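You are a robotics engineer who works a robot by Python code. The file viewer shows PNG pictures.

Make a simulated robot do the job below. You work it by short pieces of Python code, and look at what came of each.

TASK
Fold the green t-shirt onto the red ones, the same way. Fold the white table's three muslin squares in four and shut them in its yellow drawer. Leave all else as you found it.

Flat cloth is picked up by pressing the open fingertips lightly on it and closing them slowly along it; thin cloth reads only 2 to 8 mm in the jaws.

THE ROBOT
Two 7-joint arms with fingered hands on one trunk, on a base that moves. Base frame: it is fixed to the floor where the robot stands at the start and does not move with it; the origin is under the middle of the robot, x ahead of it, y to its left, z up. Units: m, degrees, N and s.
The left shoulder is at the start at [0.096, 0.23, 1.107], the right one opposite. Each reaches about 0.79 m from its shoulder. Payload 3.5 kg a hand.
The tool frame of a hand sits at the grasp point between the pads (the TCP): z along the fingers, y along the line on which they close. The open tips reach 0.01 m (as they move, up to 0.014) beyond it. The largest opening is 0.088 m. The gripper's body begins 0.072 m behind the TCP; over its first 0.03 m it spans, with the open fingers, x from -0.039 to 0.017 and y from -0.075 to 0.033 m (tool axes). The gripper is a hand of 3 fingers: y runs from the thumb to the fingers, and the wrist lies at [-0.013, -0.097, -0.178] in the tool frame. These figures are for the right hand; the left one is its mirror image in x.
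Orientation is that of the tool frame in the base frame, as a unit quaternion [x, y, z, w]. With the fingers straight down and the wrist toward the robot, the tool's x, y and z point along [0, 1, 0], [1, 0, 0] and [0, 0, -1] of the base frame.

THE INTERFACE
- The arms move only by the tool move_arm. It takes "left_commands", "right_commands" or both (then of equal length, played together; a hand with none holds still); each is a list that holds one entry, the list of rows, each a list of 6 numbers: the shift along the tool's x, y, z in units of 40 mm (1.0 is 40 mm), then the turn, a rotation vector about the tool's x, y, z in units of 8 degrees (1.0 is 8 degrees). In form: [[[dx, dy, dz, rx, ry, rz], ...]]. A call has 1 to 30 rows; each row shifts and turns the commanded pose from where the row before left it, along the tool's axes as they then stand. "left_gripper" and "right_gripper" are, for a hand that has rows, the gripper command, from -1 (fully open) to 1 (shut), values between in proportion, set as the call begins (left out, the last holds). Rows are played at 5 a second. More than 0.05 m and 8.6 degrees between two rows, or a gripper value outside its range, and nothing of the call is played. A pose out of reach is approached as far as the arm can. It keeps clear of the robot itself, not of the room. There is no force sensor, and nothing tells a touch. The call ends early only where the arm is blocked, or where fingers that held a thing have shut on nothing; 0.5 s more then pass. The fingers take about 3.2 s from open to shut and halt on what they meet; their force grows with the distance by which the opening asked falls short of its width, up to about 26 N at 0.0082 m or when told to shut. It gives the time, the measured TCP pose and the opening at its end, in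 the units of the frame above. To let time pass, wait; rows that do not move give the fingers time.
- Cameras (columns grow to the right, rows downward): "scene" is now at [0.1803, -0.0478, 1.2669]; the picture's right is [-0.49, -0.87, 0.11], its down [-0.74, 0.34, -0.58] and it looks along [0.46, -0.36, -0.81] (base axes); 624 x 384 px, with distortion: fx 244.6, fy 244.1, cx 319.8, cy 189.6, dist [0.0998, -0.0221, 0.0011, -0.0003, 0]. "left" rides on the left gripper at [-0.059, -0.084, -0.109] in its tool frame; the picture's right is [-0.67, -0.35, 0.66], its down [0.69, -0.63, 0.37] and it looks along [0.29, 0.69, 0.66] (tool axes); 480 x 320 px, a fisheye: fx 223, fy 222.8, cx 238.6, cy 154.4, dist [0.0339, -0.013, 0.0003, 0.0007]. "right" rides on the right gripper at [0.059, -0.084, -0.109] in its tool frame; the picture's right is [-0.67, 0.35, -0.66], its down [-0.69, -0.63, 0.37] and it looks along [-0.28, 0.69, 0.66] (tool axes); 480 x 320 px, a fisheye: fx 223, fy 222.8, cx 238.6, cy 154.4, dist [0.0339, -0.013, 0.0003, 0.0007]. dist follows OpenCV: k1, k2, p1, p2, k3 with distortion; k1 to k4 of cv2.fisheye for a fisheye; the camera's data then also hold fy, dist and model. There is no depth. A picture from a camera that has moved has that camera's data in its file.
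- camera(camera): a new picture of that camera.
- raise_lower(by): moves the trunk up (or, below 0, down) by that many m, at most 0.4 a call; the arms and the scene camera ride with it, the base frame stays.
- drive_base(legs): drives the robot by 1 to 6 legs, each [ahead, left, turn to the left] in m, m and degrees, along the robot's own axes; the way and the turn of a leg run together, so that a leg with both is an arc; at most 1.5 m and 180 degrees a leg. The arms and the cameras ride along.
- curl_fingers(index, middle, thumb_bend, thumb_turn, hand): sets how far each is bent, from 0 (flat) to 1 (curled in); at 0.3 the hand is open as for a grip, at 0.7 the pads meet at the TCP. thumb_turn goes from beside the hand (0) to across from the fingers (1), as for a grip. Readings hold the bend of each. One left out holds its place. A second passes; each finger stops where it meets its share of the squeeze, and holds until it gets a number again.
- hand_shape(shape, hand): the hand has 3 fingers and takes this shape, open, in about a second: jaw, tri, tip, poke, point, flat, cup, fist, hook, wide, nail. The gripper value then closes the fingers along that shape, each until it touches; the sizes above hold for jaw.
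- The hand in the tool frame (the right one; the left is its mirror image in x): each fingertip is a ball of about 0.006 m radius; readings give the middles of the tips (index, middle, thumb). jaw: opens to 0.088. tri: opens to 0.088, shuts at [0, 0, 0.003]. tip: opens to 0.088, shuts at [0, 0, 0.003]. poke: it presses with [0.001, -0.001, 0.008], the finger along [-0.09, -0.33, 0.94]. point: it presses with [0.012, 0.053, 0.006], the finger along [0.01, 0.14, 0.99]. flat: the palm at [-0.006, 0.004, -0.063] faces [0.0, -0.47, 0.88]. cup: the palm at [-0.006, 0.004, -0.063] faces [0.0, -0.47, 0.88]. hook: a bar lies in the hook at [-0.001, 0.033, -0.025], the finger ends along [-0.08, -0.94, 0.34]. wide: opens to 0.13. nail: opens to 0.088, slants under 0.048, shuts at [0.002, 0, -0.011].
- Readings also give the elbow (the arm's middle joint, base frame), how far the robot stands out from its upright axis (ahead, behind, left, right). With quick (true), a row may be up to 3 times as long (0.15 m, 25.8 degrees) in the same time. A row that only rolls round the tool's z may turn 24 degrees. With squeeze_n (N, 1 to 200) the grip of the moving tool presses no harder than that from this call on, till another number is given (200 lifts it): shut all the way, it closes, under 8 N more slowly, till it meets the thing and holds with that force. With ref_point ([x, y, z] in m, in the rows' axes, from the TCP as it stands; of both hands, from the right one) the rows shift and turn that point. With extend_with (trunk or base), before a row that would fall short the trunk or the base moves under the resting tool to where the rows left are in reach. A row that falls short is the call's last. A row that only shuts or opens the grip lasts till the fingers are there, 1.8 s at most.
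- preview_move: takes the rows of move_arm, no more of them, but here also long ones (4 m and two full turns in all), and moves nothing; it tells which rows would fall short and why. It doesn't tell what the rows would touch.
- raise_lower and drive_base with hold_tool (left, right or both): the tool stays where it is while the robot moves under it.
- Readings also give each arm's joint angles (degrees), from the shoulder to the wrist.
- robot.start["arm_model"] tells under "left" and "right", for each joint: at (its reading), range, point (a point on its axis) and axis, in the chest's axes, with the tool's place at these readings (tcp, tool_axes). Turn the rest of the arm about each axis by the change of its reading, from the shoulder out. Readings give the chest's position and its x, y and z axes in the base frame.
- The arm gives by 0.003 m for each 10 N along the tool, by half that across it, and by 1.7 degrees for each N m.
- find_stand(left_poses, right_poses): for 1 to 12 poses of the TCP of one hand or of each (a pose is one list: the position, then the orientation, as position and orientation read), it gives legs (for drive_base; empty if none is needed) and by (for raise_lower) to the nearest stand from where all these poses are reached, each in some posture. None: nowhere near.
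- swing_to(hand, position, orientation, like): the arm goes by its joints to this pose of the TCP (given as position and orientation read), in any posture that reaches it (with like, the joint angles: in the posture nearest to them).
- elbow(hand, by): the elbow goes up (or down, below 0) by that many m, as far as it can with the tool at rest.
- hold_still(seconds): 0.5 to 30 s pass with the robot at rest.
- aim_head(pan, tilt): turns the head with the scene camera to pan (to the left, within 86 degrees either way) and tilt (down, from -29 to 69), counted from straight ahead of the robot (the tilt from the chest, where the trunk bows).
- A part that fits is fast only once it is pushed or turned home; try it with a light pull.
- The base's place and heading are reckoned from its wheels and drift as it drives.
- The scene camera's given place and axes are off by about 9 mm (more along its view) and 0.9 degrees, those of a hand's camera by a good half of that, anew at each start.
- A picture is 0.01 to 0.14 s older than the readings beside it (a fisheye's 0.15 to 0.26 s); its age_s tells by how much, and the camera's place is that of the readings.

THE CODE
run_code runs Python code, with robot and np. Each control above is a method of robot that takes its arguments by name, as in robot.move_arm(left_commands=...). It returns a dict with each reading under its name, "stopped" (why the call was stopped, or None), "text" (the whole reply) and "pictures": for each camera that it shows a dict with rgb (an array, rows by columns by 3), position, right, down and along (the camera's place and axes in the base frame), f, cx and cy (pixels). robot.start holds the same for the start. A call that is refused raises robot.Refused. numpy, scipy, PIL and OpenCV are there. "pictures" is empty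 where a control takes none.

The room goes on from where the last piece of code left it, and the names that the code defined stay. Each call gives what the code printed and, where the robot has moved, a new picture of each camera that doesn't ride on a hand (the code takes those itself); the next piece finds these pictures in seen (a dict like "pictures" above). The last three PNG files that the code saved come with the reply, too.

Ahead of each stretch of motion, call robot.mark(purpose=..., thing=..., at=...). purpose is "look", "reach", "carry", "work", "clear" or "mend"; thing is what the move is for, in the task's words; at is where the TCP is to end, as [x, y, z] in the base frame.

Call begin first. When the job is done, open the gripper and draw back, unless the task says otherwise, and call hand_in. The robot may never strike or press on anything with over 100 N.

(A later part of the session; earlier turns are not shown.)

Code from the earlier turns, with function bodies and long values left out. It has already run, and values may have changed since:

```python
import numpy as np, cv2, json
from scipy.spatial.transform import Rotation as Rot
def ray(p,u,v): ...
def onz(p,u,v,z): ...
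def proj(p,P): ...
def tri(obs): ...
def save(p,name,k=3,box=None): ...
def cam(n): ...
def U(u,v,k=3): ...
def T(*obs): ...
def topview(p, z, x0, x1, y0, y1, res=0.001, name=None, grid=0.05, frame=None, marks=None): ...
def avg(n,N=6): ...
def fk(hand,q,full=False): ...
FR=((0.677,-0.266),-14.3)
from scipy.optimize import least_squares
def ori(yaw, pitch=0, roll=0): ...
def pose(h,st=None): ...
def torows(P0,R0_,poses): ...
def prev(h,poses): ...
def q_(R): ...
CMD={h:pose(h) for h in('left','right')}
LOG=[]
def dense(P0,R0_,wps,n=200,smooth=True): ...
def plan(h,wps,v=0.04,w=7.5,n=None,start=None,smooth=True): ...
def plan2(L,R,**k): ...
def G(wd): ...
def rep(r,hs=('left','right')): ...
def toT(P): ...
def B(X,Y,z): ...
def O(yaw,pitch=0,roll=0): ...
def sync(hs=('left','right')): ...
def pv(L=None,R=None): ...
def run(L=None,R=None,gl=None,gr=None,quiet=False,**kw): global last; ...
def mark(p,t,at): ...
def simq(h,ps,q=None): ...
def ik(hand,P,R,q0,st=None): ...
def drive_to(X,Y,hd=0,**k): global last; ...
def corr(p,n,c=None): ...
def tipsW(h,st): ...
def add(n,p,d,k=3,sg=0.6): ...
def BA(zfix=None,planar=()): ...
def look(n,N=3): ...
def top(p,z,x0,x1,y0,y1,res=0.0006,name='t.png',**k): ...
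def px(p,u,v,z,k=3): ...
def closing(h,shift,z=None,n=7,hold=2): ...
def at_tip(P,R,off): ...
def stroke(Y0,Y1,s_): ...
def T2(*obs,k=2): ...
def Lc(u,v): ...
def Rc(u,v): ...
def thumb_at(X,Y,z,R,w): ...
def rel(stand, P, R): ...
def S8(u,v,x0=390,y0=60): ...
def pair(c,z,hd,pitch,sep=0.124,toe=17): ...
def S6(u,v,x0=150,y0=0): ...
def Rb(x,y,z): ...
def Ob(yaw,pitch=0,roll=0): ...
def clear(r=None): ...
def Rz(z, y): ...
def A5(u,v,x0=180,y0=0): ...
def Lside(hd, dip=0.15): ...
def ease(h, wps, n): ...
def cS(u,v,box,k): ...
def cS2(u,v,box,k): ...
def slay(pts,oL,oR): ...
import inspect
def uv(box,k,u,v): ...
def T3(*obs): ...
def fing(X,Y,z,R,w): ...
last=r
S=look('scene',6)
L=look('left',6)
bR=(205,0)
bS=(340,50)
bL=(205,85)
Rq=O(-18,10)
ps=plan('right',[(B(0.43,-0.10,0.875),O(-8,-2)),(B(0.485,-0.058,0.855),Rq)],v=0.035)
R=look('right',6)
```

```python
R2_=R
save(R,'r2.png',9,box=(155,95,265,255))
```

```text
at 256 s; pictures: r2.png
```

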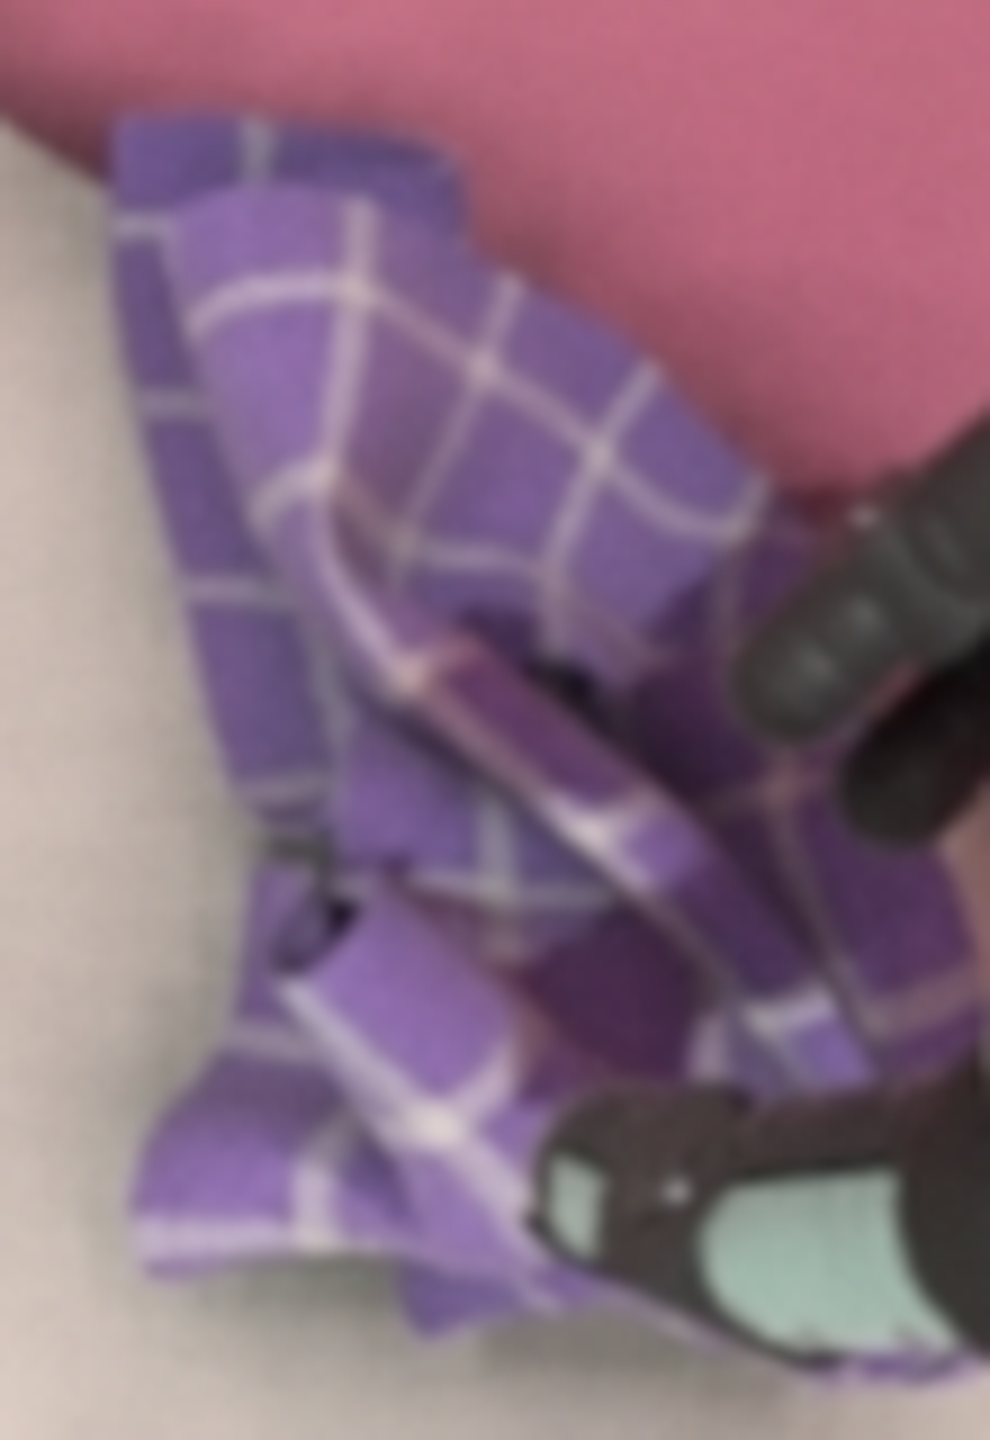

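```python
def ypr(q):
    M=Rot.from_quat(q).as_matrix(); a=np.radians(-FR[1]); Z=np.array([[np.cos(a),-np.sin(a),0],[np.sin(a),np.cos(a),0],[0,0,1]]); M=Z@M
    return 'z',M[:,2].round(2),'y',M[:,1].round(2)
for l in LOG:
    if 160<l['clock']<212:
        print(l['clock'],'L',toT(l['left_position']).round(3),*ypr(l['left_orientation']),l['left_width'],'| R',toT(l['right_position']).round(3),*ypr(l['right_orientation']),l['right_width'])
```

```text
162.7 L [0.263 0.312 0.91 ] z [ 0.14 -0.11 -0.98] y [ 0.76 -0.63  0.18] 0.0311 | R [0.29  0.069 1.15 ] z [ 0.37  0.53 -0.76] y [0.44 0.63 0.65] 0.0
174.9 L [0.336 0.224 0.93 ] z [-0.   -0.99 -0.15] y [ 1. -0.  0.] 0.0488 | R [0.29 0.07 1.15] z [ 0.37  0.53 -0.76] y [0.44 0.63 0.65] 0.0
179.8 L [0.345 0.225 0.925] z [-0.57 -0.82 -0.  ] y [ 0.82 -0.57  0.  ] 0.0488 | R [0.29 0.07 1.15] z [-0.24  0.52 -0.82] y [-0.34  0.74  0.58] 0.0
182.1 L [0.293 0.141 0.945] z [-0.5  -0.87 -0.  ] y [ 0.87 -0.5   0.  ] 0.0363 | R [0.29  0.069 1.15 ] z [-0.24  0.52 -0.82] y [-0.34  0.74  0.58] 0.0
186.7 L [0.293 0.141 0.945] z [-0.5  -0.87 -0.  ] y [ 0.87 -0.5   0.  ] 0.0 | R [0.29  0.069 1.15 ] z [-0.24  0.52 -0.82] y [-0.34  0.74  0.58] 0.0
191.7 L [0.25  0.294 1.05 ] z [ 0.15 -0.33 -0.93] y [ 0.91 -0.33  0.26] 0.0 | R [0.25  0.086 1.05 ] z [ 0.19  0.28 -0.94] y [0.54 0.77 0.34] 0.0
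197.9 L [0.436 0.307 0.884] z [ 0.12 -0.26 -0.96] y [ 0.92 -0.34  0.21] 0.0 | R [0.435 0.084 0.884] z [ 0.18  0.18 -0.97] y [0.68 0.68 0.26] 0.0
202.6 L [0.336 0.304 0.814] z [ 0.54 -0.19 -0.82] y [ 0.77 -0.28  0.57] 0.0 | R [0.352 0.083 0.814] z [ 0.24  0.24 -0.94] y [0.67 0.66 0.34] 0.0
205.0 L [0.288 0.3   0.784] z [ 0.64 -0.23 -0.73] y [ 0.69 -0.25  0.68] 0.0 | R [0.31  0.075 0.782] z [ 0.48  0.3  -0.82] y [0.69 0.44 0.57] 0.0
208.8 L [0.283 0.301 0.787] z [ 0.61 -0.22 -0.76] y [ 0.72 -0.26  0.65] 0.0229 | R [0.303 0.07  0.786] z [ 0.39  0.25 -0.88] y [0.75 0.47 0.47] 0.0285
210.7 L [0.245 0.32  0.879] z [ 0.14 -0.1  -0.99] y [ 0.81 -0.57  0.17] 0.0229 | R [0.276 0.03  0.875] z [-0. -0. -1.] y [ 0.76  0.64 -0.  ] 0.0285
at 256 s; pictures: none, as the robot has not moved
```

```python
Rq=O(-20,10)
ps=plan('right',[(B(0.501,-0.057,0.82),Rq),(B(0.504,-0.058,0.792),Rq)],v=0.018)
print(pv(R=ps))
run(R=ps,gr=G(0.028))
R=look('right',1); save(R,'r0.png',3)
run(R=[CMD['right']]*2,gr=1)
print(last['right_bend'])
mark('carry','purple muslin square',B(0.29,0.07,1.16))
ps=plan('right',[(B(0.495,-0.057,0.86),Rq),(B(0.47,-0.05,0.97),O(-5,18))],v=0.03)
run(R=ps); clear()
R=look('right',1); save(R,'r.png',3); L=look('left',1); save(L,'l.png',3)
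```

```text
every row is in reach
True
right tbl [ 0.5045 -0.0579  0.7912] err mm [ 0.5 -0.  -0.8] deg 0.2 w 0.0292 q [102, 22, -120, 44, 84, -51, 104]
right tbl [ 0.5045 -0.0579  0.7914] err mm [ 0.5 -0.  -0.6] deg 0.1 w 0.0 q [102, 22, -120, 44, 84, -51, 104]
[0.72, 0.71, 0.74, 1.0]
right tbl [ 0.4699 -0.0506  0.9694] err mm [-0.3 -0.6 -0.6] deg 0.2 w 0.0 q [125, 44, -120, 81, 74, -50, 107]
left elbow [0.029 0.514 1.22 ] wrist [0.159 0.308 1.068]
right elbow [ 0.119 -0.219  1.226] wrist [ 0.32  -0.049  1.111]
at 264 s; pictures: scene, r0.png, r.png, l.png
```

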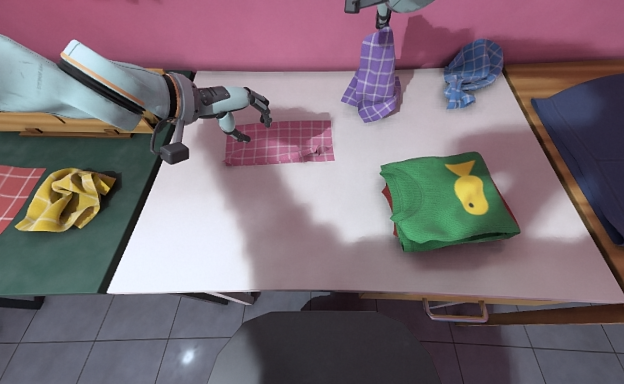

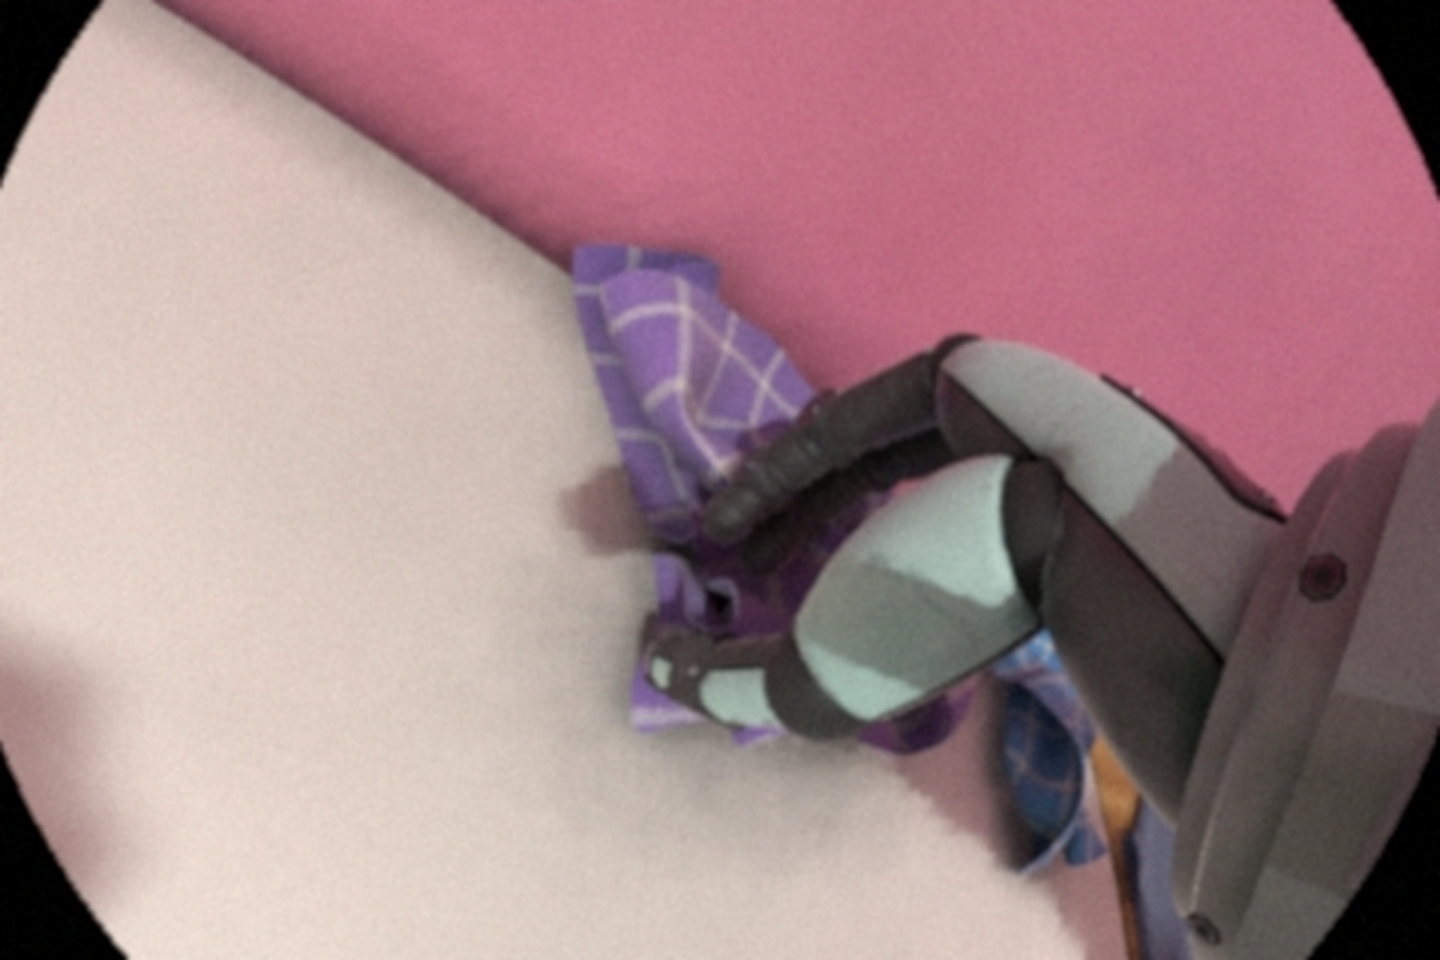

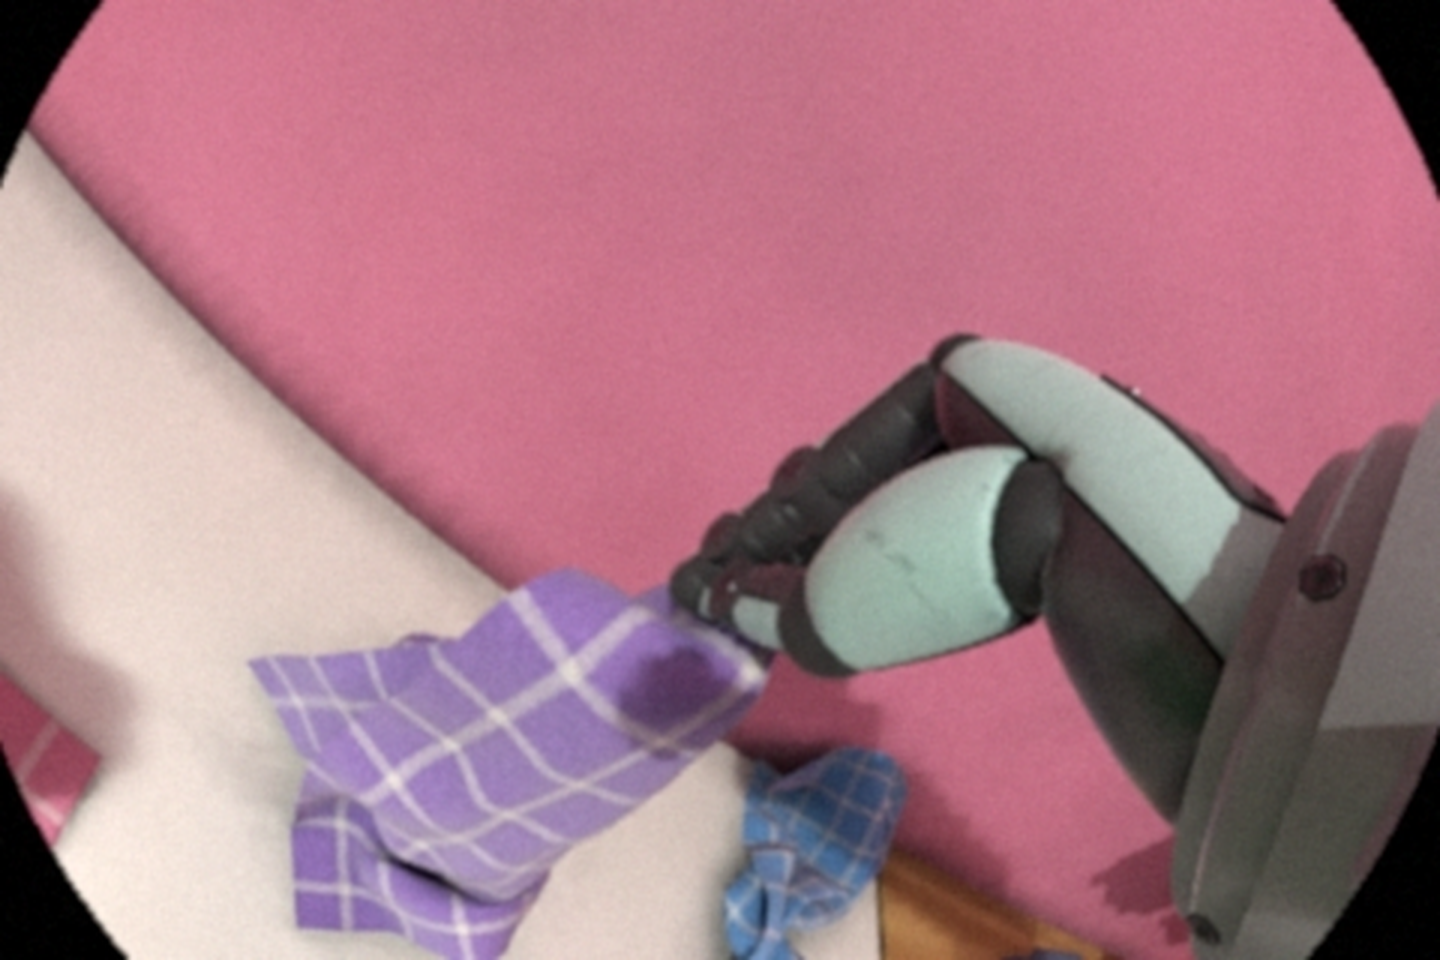

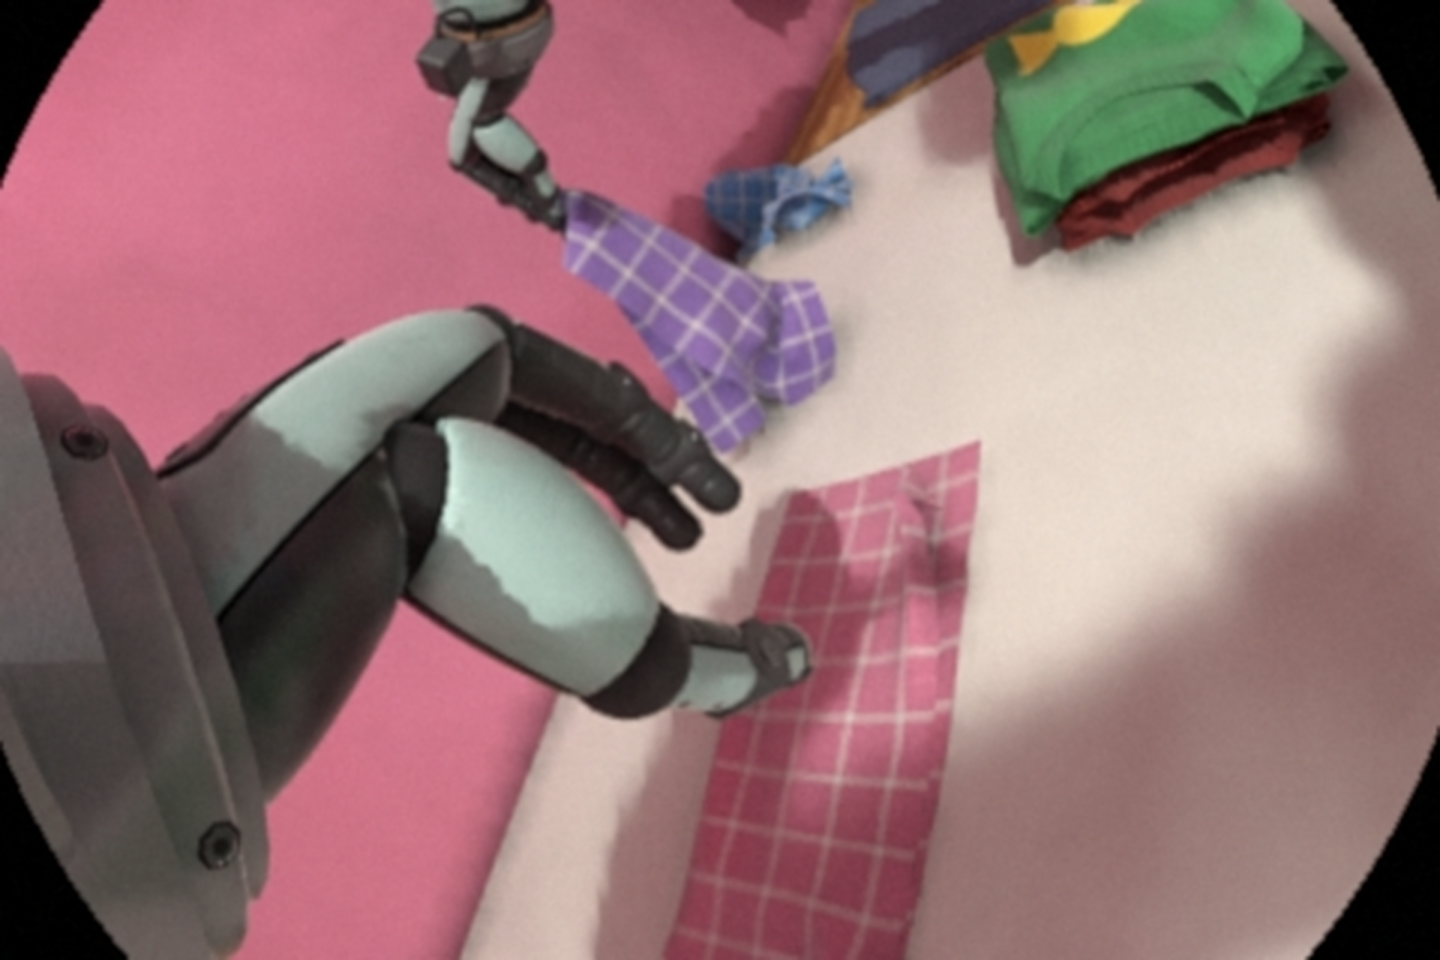

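```python
mark('carry','purple muslin square',B(0.16,0.16,1.16))
pr=ease('right',[(B(0.43,-0.03,1.08),O(15,26)),(B(0.30,0.06,1.16),O(50,38))],12)
pl=ease('left',[(B(0.29,0.27,0.95),O(-65,35)),(B(0.31,0.30,0.99),Lside(-90,0.15))],14)
pr+=[pr[-1]]*2
if pv(L=pl,R=pr):
    run(L=pl,R=pr,gl=G(0.036)); clear()
    drive_to(-0.39,0.165,0); clear(); rep(last)
```

```text
every row is in reach
Traceback (most recent call last):
  File "code121", line 6, in <module>
    run(L=pl,R=pr,gl=G(0.036)); clear()
    ~~~^^^^^^^^^^^^^^^^^^^^^^^
  File "code9", line 59, in run
    r=robot.move_arm(**k); last=r; LOG.append({a:b for a,b in r.items() if a!='pictures'})
Refused: row 4 steps farther than a row can; nothing moved
at 264 s; pictures: scene
```

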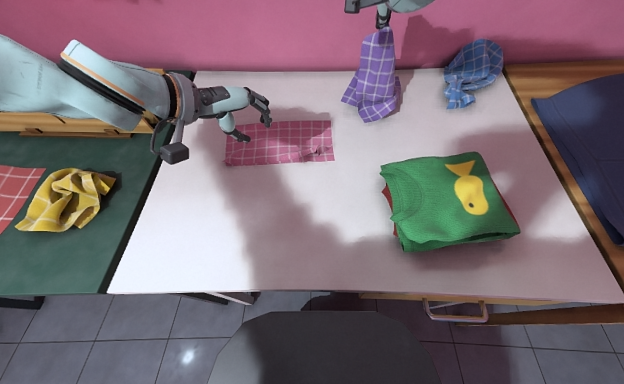

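```python
pl=plan('left',[(B(0.31,0.30,0.99),Lside(-90,0.15))],w=7.5)
n=max(len(pl),13);print(len(pl))
pl=plan('left',[(B(0.31,0.30,0.99),Lside(-90,0.15))],n=n)
pr=ease('right',[(B(0.43,-0.03,1.08),O(15,26)),(B(0.30,0.06,1.16),O(50,38))],n)
def maxstep(h,ps):
    rows=np.array(torows(*CMD[h],ps)); return np.linalg.norm(rows[:,:3],axis=1).max()*0.04, np.linalg.norm(rows[:,3:],axis=1).max()*8
print(maxstep('left',pl),maxstep('right',pr))
if pv(L=pl,R=pr):
    run(L=pl,R=pr,gl=G(0.036)); clear()
    drive_to(-0.39,0.165,0); clear(); rep(last)
```

```text
12
(np.float64(0.011383575836114521), np.float64(6.800545641951711)) (np.float64(0.033813225846706534), np.float64(7.050716491831492))
every row is in reach
left tbl [0.3105 0.301  0.9895] err mm [ 0.7  0.9 -0.5] deg 0.2 w 0.0355 q [107, 87, -123, 102, 47, 44, 108]
right tbl [0.3009 0.0588 1.1593] err mm [ 0.6 -1.3 -0.7] deg 0.3 w 0.0 q [139, 70, -106, 112, 61, -13, 72]
left elbow [-0.01   0.561  1.17 ] wrist [0.211 0.48  1.005]
right elbow [ 0.029 -0.326  1.279] wrist [ 0.189 -0.09   1.243]
leg [-0.137  0.096 -0.4  ] stand [-0.396  0.165  0.   ] 0.1 None
left elbow [-0.148  0.656  1.169] wrist [0.072 0.575 1.004]
right elbow [-0.114 -0.23   1.28 ] wrist [0.047 0.005 1.242]
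left tbl [0.1705 0.3954 0.9892] err mm [0. 0. 0.] deg 0.0 w 0.0355 q [107, 87, -123, 102, 46, 44, 108]
right tbl [0.1598 0.1529 1.1591] err mm [0. 0. 0.] deg 0.0 w 0.0 q [139, 70, -106, 112, 61, -13, 72]
at 270 s; pictures: scene
```

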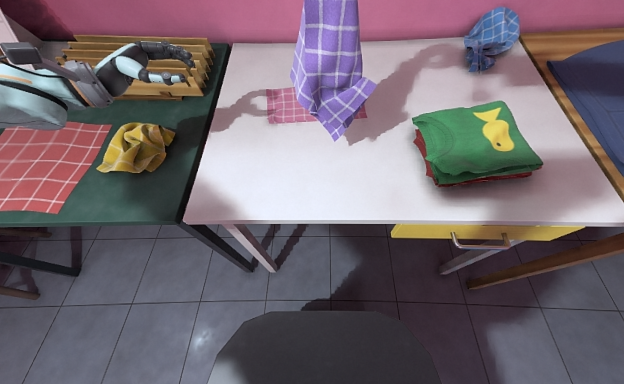

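```python
S=look('scene',1);L=look('left',1);R=look('right',1)
S=look('scene',2);L=look('left',2);R=look('right',2)
save(S,'s.png',7,box=(260,0,410,160)); save(L,'l.png',3); save(R,'r.png',3)
```

```text
at 275 s; pictures: s.png, l.png, r.png
```

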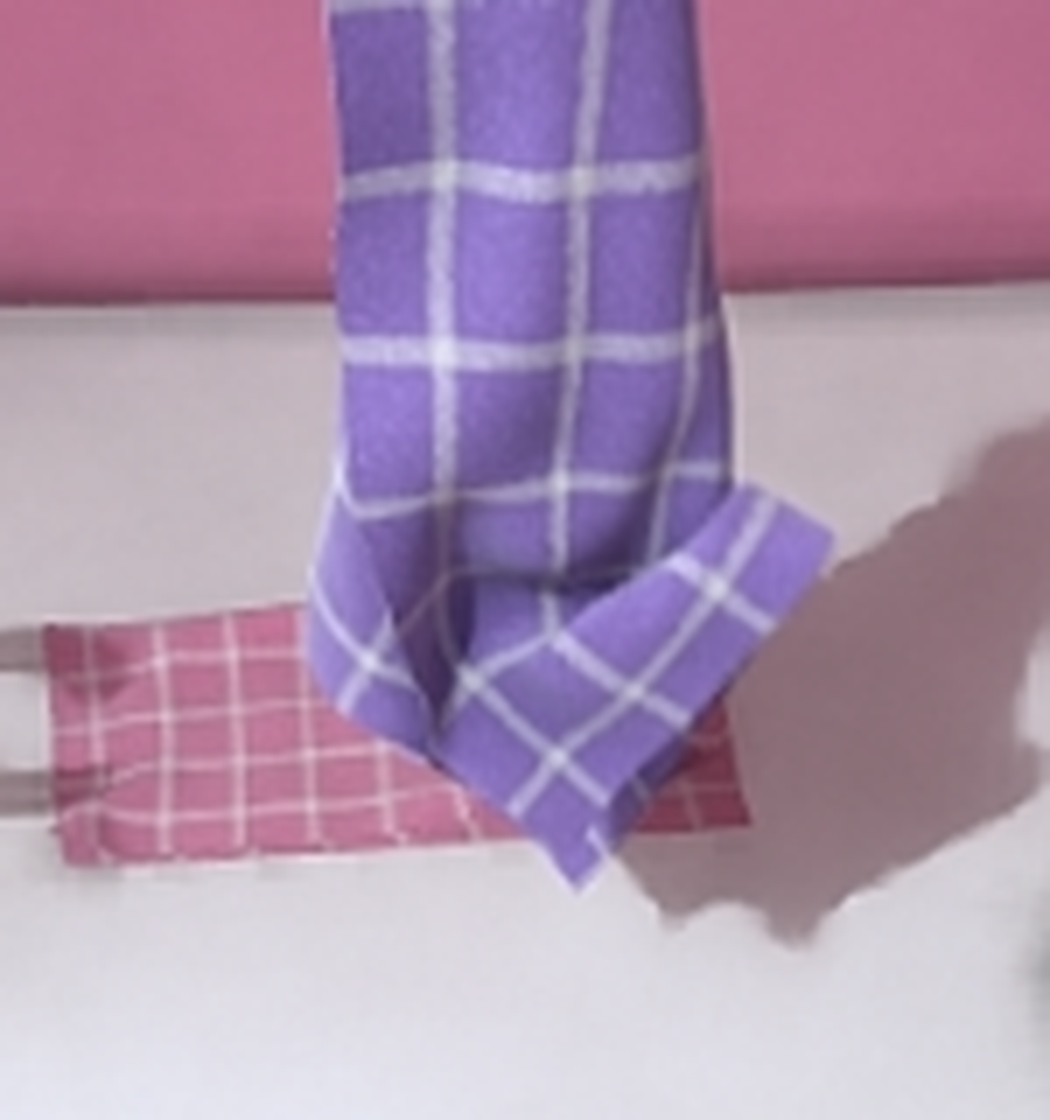

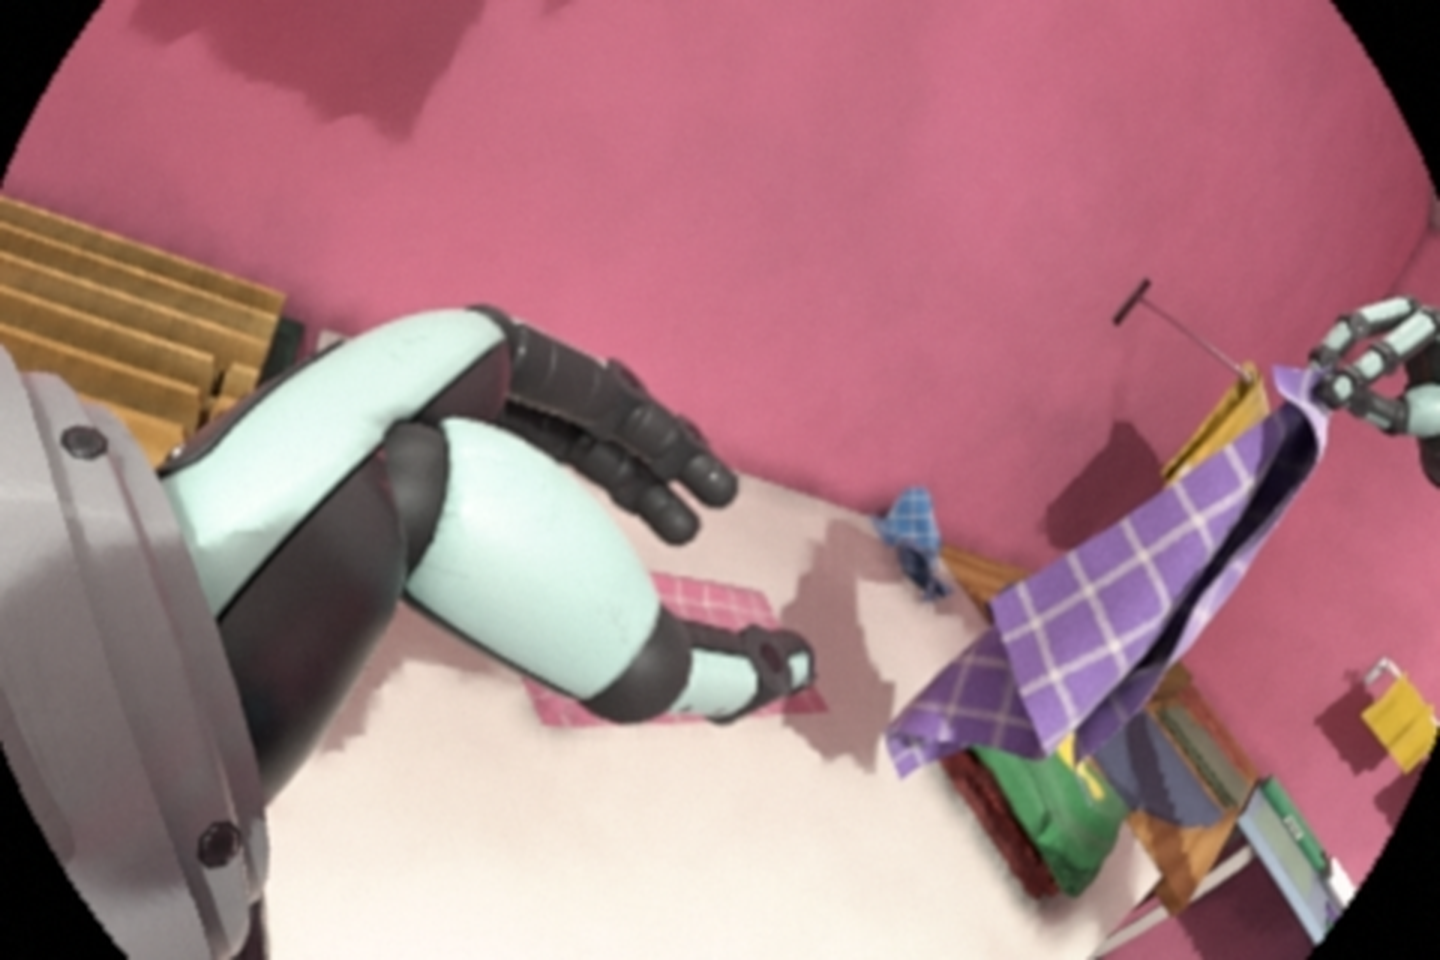

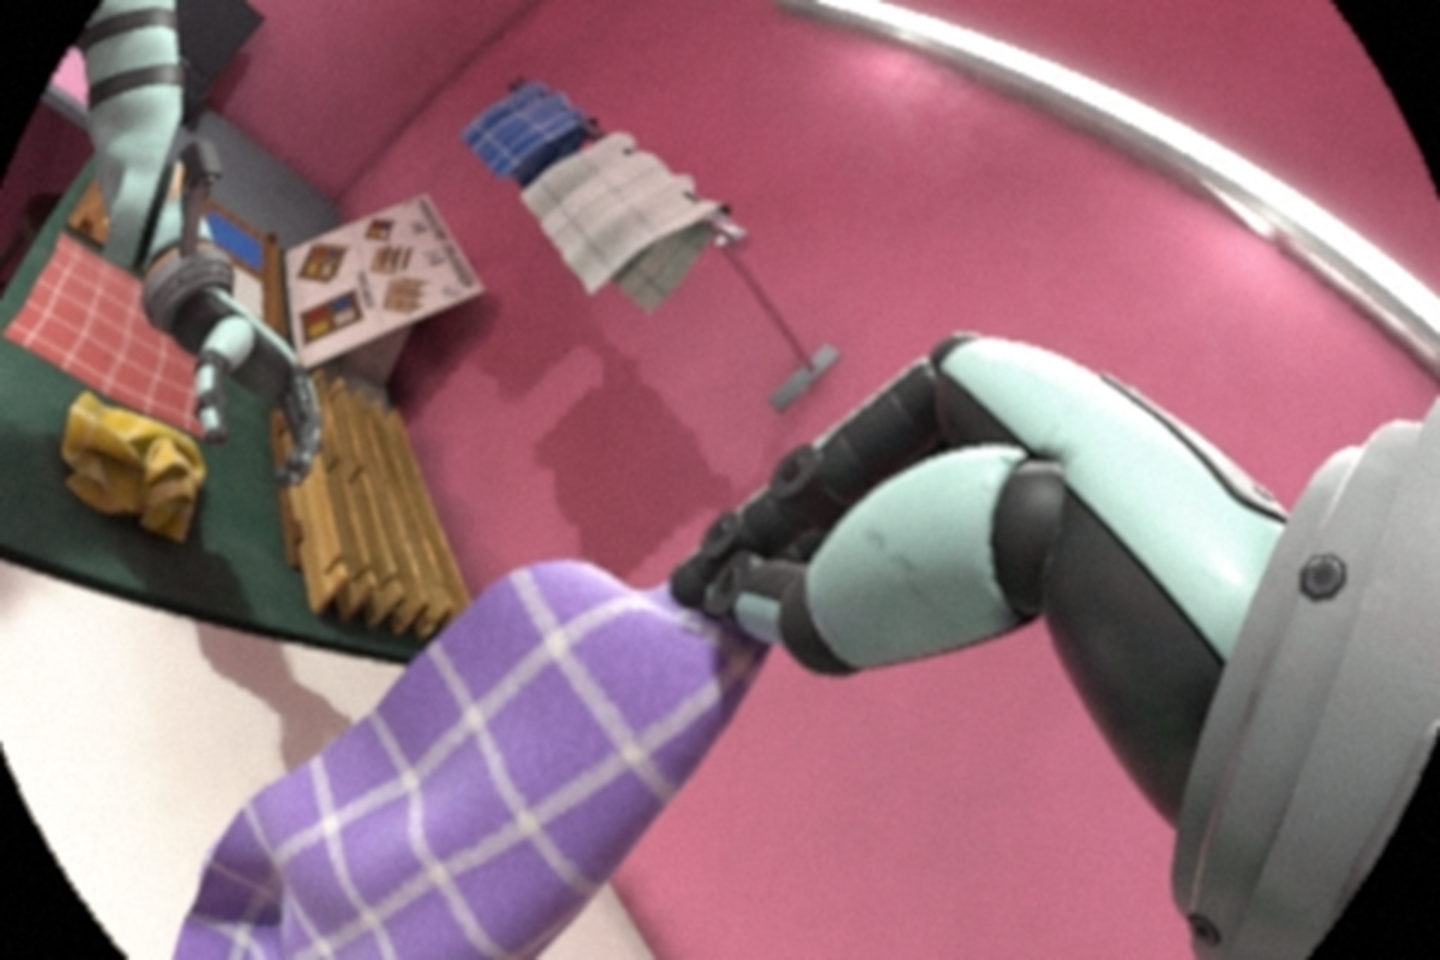

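```python
L=look('left',6);S=look('scene',4)
save(L,'l.png',7,box=(280,105,460,275))
```

```text
at 275 s; pictures: l.png
```

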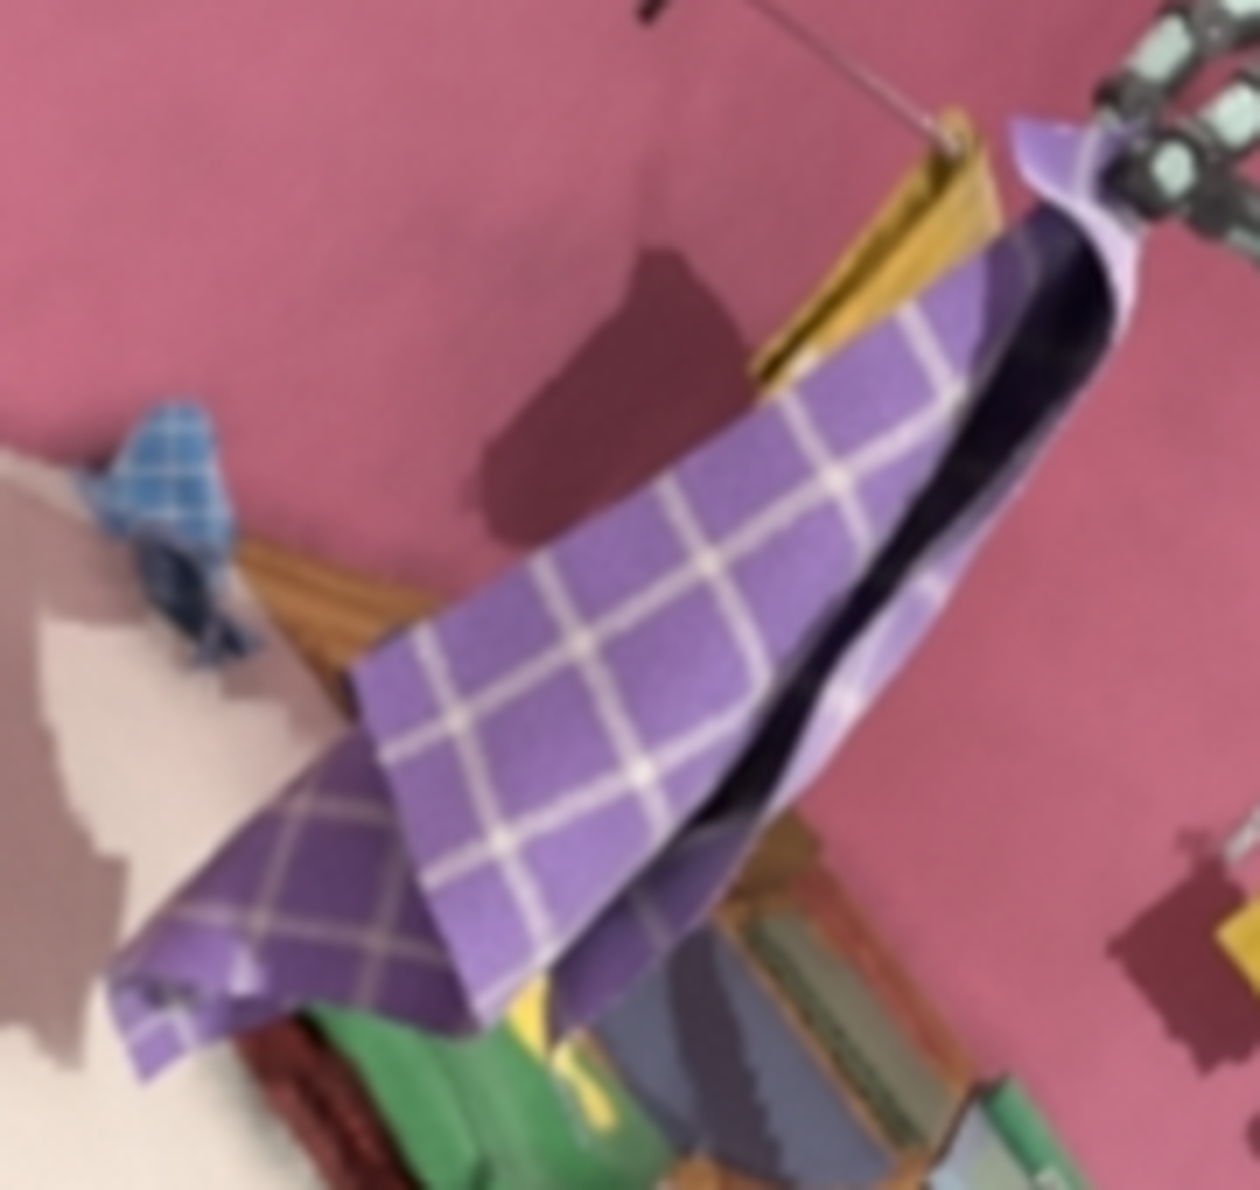

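```python
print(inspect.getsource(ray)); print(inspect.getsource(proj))
def panel(p,box,k,pts,g=0.029,init=None):
    # pts: (i,j,u,v) grid indices and crop pixels; returns all planar fits (origin, e1, e2, rms px)
    Ds=np.array([ray(p,*uv(box,k,u,v)) for i,j,u,v in pts]); C=np.array(p['position']); ij=np.array([(i,j) for i,j,u,v in pts])*g
    def f(x):
        M=Rot.from_rotvec(x[3:]).as_matrix(); X=x[:3]+ij@M[:,:2].T-C; X/=np.linalg.norm(X,axis=1)[:,None]; return ((X-Ds)*p['f']).ravel()
    out=[];rs=np.random.RandomState(0)
    for t in range(30):
        o=least_squares(f,np.r_[C+Ds[0]*0.25,Rot.random(random_state=rs).as_rotvec()]); M=Rot.from_rotvec(o.x[3:]).as_matrix()
        if not any(np.linalg.norm(o.x[:3]-q[0])<0.001 and abs(M[:,2]@np.cross(q[1],q[2]))>0.995 for q in out): out.append((o.x[:3],M[:,0],M[:,1],np.sqrt(2*o.cost/len(pts))))
    return sorted(out,key=lambda q:q[3])[:2]
def dT(v): return toT(np.array(v)+B(0,0,0))
def onplane(p,box,k,u,v,o,e1,e2):
    d=ray(p,*uv(box,k,u,v));C=np.array(p['position']);n=np.cross(e1,e2);return C+d*((o-C)@n)/(d@n)
bL=(280,105)
pts=[(0,0,458,720),(1,0,583,645),(2,0,708,565),(3,0,835,480),(4,0,952,400),(0,1,500,845),(1,1,640,775),(2,1,768,692),(0,2,550,965)]
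for o,e1,e2,e in panel(L,bL,7,pts):
    K=onplane(L,bL,7,350,670,o,e1,e2)
    print('rms',round(e,2),'o',toT(o).round(4),'e1',dT(e1).round(2),'e2',dT(e2).round(2),'n',dT(np.cross(e1,e2)).round(2),'corner',toT(K).round(4),((K-o)@e1).round(3),((K-o)@e2).round(3),'hem top',toT(K+0.19*e1).round(3),'fold',toT(onplane(L,bL,7,480,1025,o,e1,e2)).round(3))
bS=(260,0)
print('low corner',T3((L,bL,7,143,1085),(S,bS,7,578,890)))
```

```text
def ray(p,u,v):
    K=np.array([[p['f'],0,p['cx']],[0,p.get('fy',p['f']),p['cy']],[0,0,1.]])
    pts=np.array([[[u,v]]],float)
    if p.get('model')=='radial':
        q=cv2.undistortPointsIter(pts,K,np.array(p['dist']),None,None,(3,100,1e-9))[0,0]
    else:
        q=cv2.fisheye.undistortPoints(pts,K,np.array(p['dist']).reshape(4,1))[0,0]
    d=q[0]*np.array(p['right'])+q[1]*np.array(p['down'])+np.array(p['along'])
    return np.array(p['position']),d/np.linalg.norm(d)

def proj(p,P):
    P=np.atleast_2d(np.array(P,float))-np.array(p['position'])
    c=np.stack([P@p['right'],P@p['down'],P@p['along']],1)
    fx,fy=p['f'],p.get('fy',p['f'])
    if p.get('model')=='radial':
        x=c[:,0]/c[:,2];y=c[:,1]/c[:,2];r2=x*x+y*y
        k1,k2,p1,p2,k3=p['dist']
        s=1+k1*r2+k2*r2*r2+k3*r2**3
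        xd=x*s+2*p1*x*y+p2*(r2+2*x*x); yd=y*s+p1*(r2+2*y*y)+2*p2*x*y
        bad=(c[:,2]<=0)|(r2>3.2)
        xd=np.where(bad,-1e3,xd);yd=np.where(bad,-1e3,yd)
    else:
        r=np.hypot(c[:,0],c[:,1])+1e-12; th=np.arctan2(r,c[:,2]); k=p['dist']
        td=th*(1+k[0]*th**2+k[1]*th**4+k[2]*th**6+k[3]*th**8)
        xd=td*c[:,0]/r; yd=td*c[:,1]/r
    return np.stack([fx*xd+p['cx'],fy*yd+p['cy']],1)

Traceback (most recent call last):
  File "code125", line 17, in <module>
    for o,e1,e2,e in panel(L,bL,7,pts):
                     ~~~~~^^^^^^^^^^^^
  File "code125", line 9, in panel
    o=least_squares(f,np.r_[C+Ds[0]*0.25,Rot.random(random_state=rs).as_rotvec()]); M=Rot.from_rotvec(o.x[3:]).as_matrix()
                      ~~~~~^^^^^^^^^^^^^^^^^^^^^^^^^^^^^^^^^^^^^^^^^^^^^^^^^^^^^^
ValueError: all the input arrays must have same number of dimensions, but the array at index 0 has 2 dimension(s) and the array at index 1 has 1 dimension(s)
at 275 s; pictures: none, as the robot has not moved
```

```python
def panel(p,box,k,pts,g=0.029):
    Ds=np.array([ray(p,*uv(box,k,u,v))[1] for i,j,u,v in pts]); C=np.array(p['position']); ij=np.array([(i,j) for i,j,u,v in pts])*g
    def f(x):
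        M=Rot.from_rotvec(x[3:]).as_matrix(); X=x[:3]+ij@M[:,:2].T-C; X/=np.linalg.norm(X,axis=1)[:,None]; return ((X-Ds)*p['f']).ravel()
    out=[];rs=np.random.RandomState(0)
    for t in range(30):
        o=least_squares(f,np.r_[C+Ds[0]*0.25,Rot.random(random_state=rs).as_rotvec()]); M=Rot.from_rotvec(o.x[3:]).as_matrix()
        if not any(np.linalg.norm(o.x[:3]-q[0])<0.001 and abs(M[:,2]@np.cross(q[1],q[2]))>0.995 for q in out): out.append((o.x[:3],M[:,0],M[:,1],np.sqrt(2*o.cost/len(pts))))
    return sorted(out,key=lambda q:q[3])[:2]
def onplane(p,box,k,u,v,o,e1,e2):
    C,d=ray(p,*uv(box,k,u,v));n=np.cross(e1,e2);return C+d*((o-C)@n)/(d@n)
for o,e1,e2,e in panel(L,bL,7,pts):
    K=onplane(L,bL,7,350,670,o,e1,e2)
    print('rms',round(e,2),'o',toT(o).round(4),'e1',dT(e1).round(2),'e2',dT(e2).round(2),'n',dT(np.cross(e1,e2)).round(2),'corner',toT(K).round(4),((K-o)@e1).round(3),((K-o)@e2).round(3),'hem top',toT(K+0.19*e1).round(3),'fold',toT(onplane(L,bL,7,480,1025,o,e1,e2)).round(3), 'inS',proj(S,K))
bS=(260,0)
print('low corner',T3((L,bL,7,143,1085),(S,bS,7,578,890)))
print('fold',T3((L,bL,7,480,1025),(S,bS,7,310,660)))
```

```text
rms 0.72 o [0.1821 0.1901 0.9826] e1 [-0.22 -0.06  0.97] e2 [-0.94  0.28 -0.19] n [-0.26 -0.96 -0.12] corner [0.2087 0.1847 0.9688] -0.019 -0.024 hem top [0.167 0.173 1.154] fold [0.128 0.208 0.956] inS [[311.08679711  64.21668891]]
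rms 0.78 o [0.1724 0.2242 0.989 ] e1 [-0.13 -0.39  0.91] e2 [-0.71 -0.6  -0.36] n [ 0.69 -0.7  -0.2 ] corner [0.1871 0.2399 0.9849] -0.012 -0.018 hem top [0.163 0.165 1.158] fold [0.13  0.194 0.95 ] inS [[278.58507942  63.76150878]]
low corner (array([0.1829, 0.1202, 0.8347]), array([0.0005, 0.0005]))
fold (array([0.134 , 0.1981, 0.958 ]), array([0.0074, 0.0074]))
at 275 s; pictures: none, as the robot has not moved
```

```python
mark('reach','purple muslin square',B(0.14,0.20,0.985))
pr=ease('right',[(B(0.16,0.153,1.16),O(120,36))],15)
pl=ease('left',[(B(0.195,0.275,0.985),Lside(-125,0))],15)
print(maxstep('left',pl),maxstep('right',pr))
if pv(L=pl,R=pr):
    run(L=pl,R=pr); clear()
    S=look('scene',1);S=look('scene',1);L=look('left',1)
    S=look('scene',1);L=look('left',1)
    save(S,'s.png',7,box=(240,0,390,160)); save(L,'l.png',3)
```

```text
(np.float64(0.013314679708603097), np.float64(3.870352091939589)) (np.float64(0.00010081550613903055), np.float64(7.629418429362874))
every row is in reach
left tbl [0.1943 0.2736 0.9852] err mm [-1.1 -1.2  0.2] deg 0.2 w 0.0355 q [101, 53, -118, 65, 19, 84, 120]
right tbl [0.1587 0.1525 1.1607] err mm [-1.3 -0.1  0.7] deg 0.1 w 0.0 q [126, 35, -117, 37, -15, 124, 45]
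left elbow [-0.025  0.541  1.119] wrist [0.215 0.476 0.975]
right elbow [-0.016 -0.078  1.222] wrist [0.258 0.002 1.25 ]
at 280 s; pictures: scene, s.png, l.png
```

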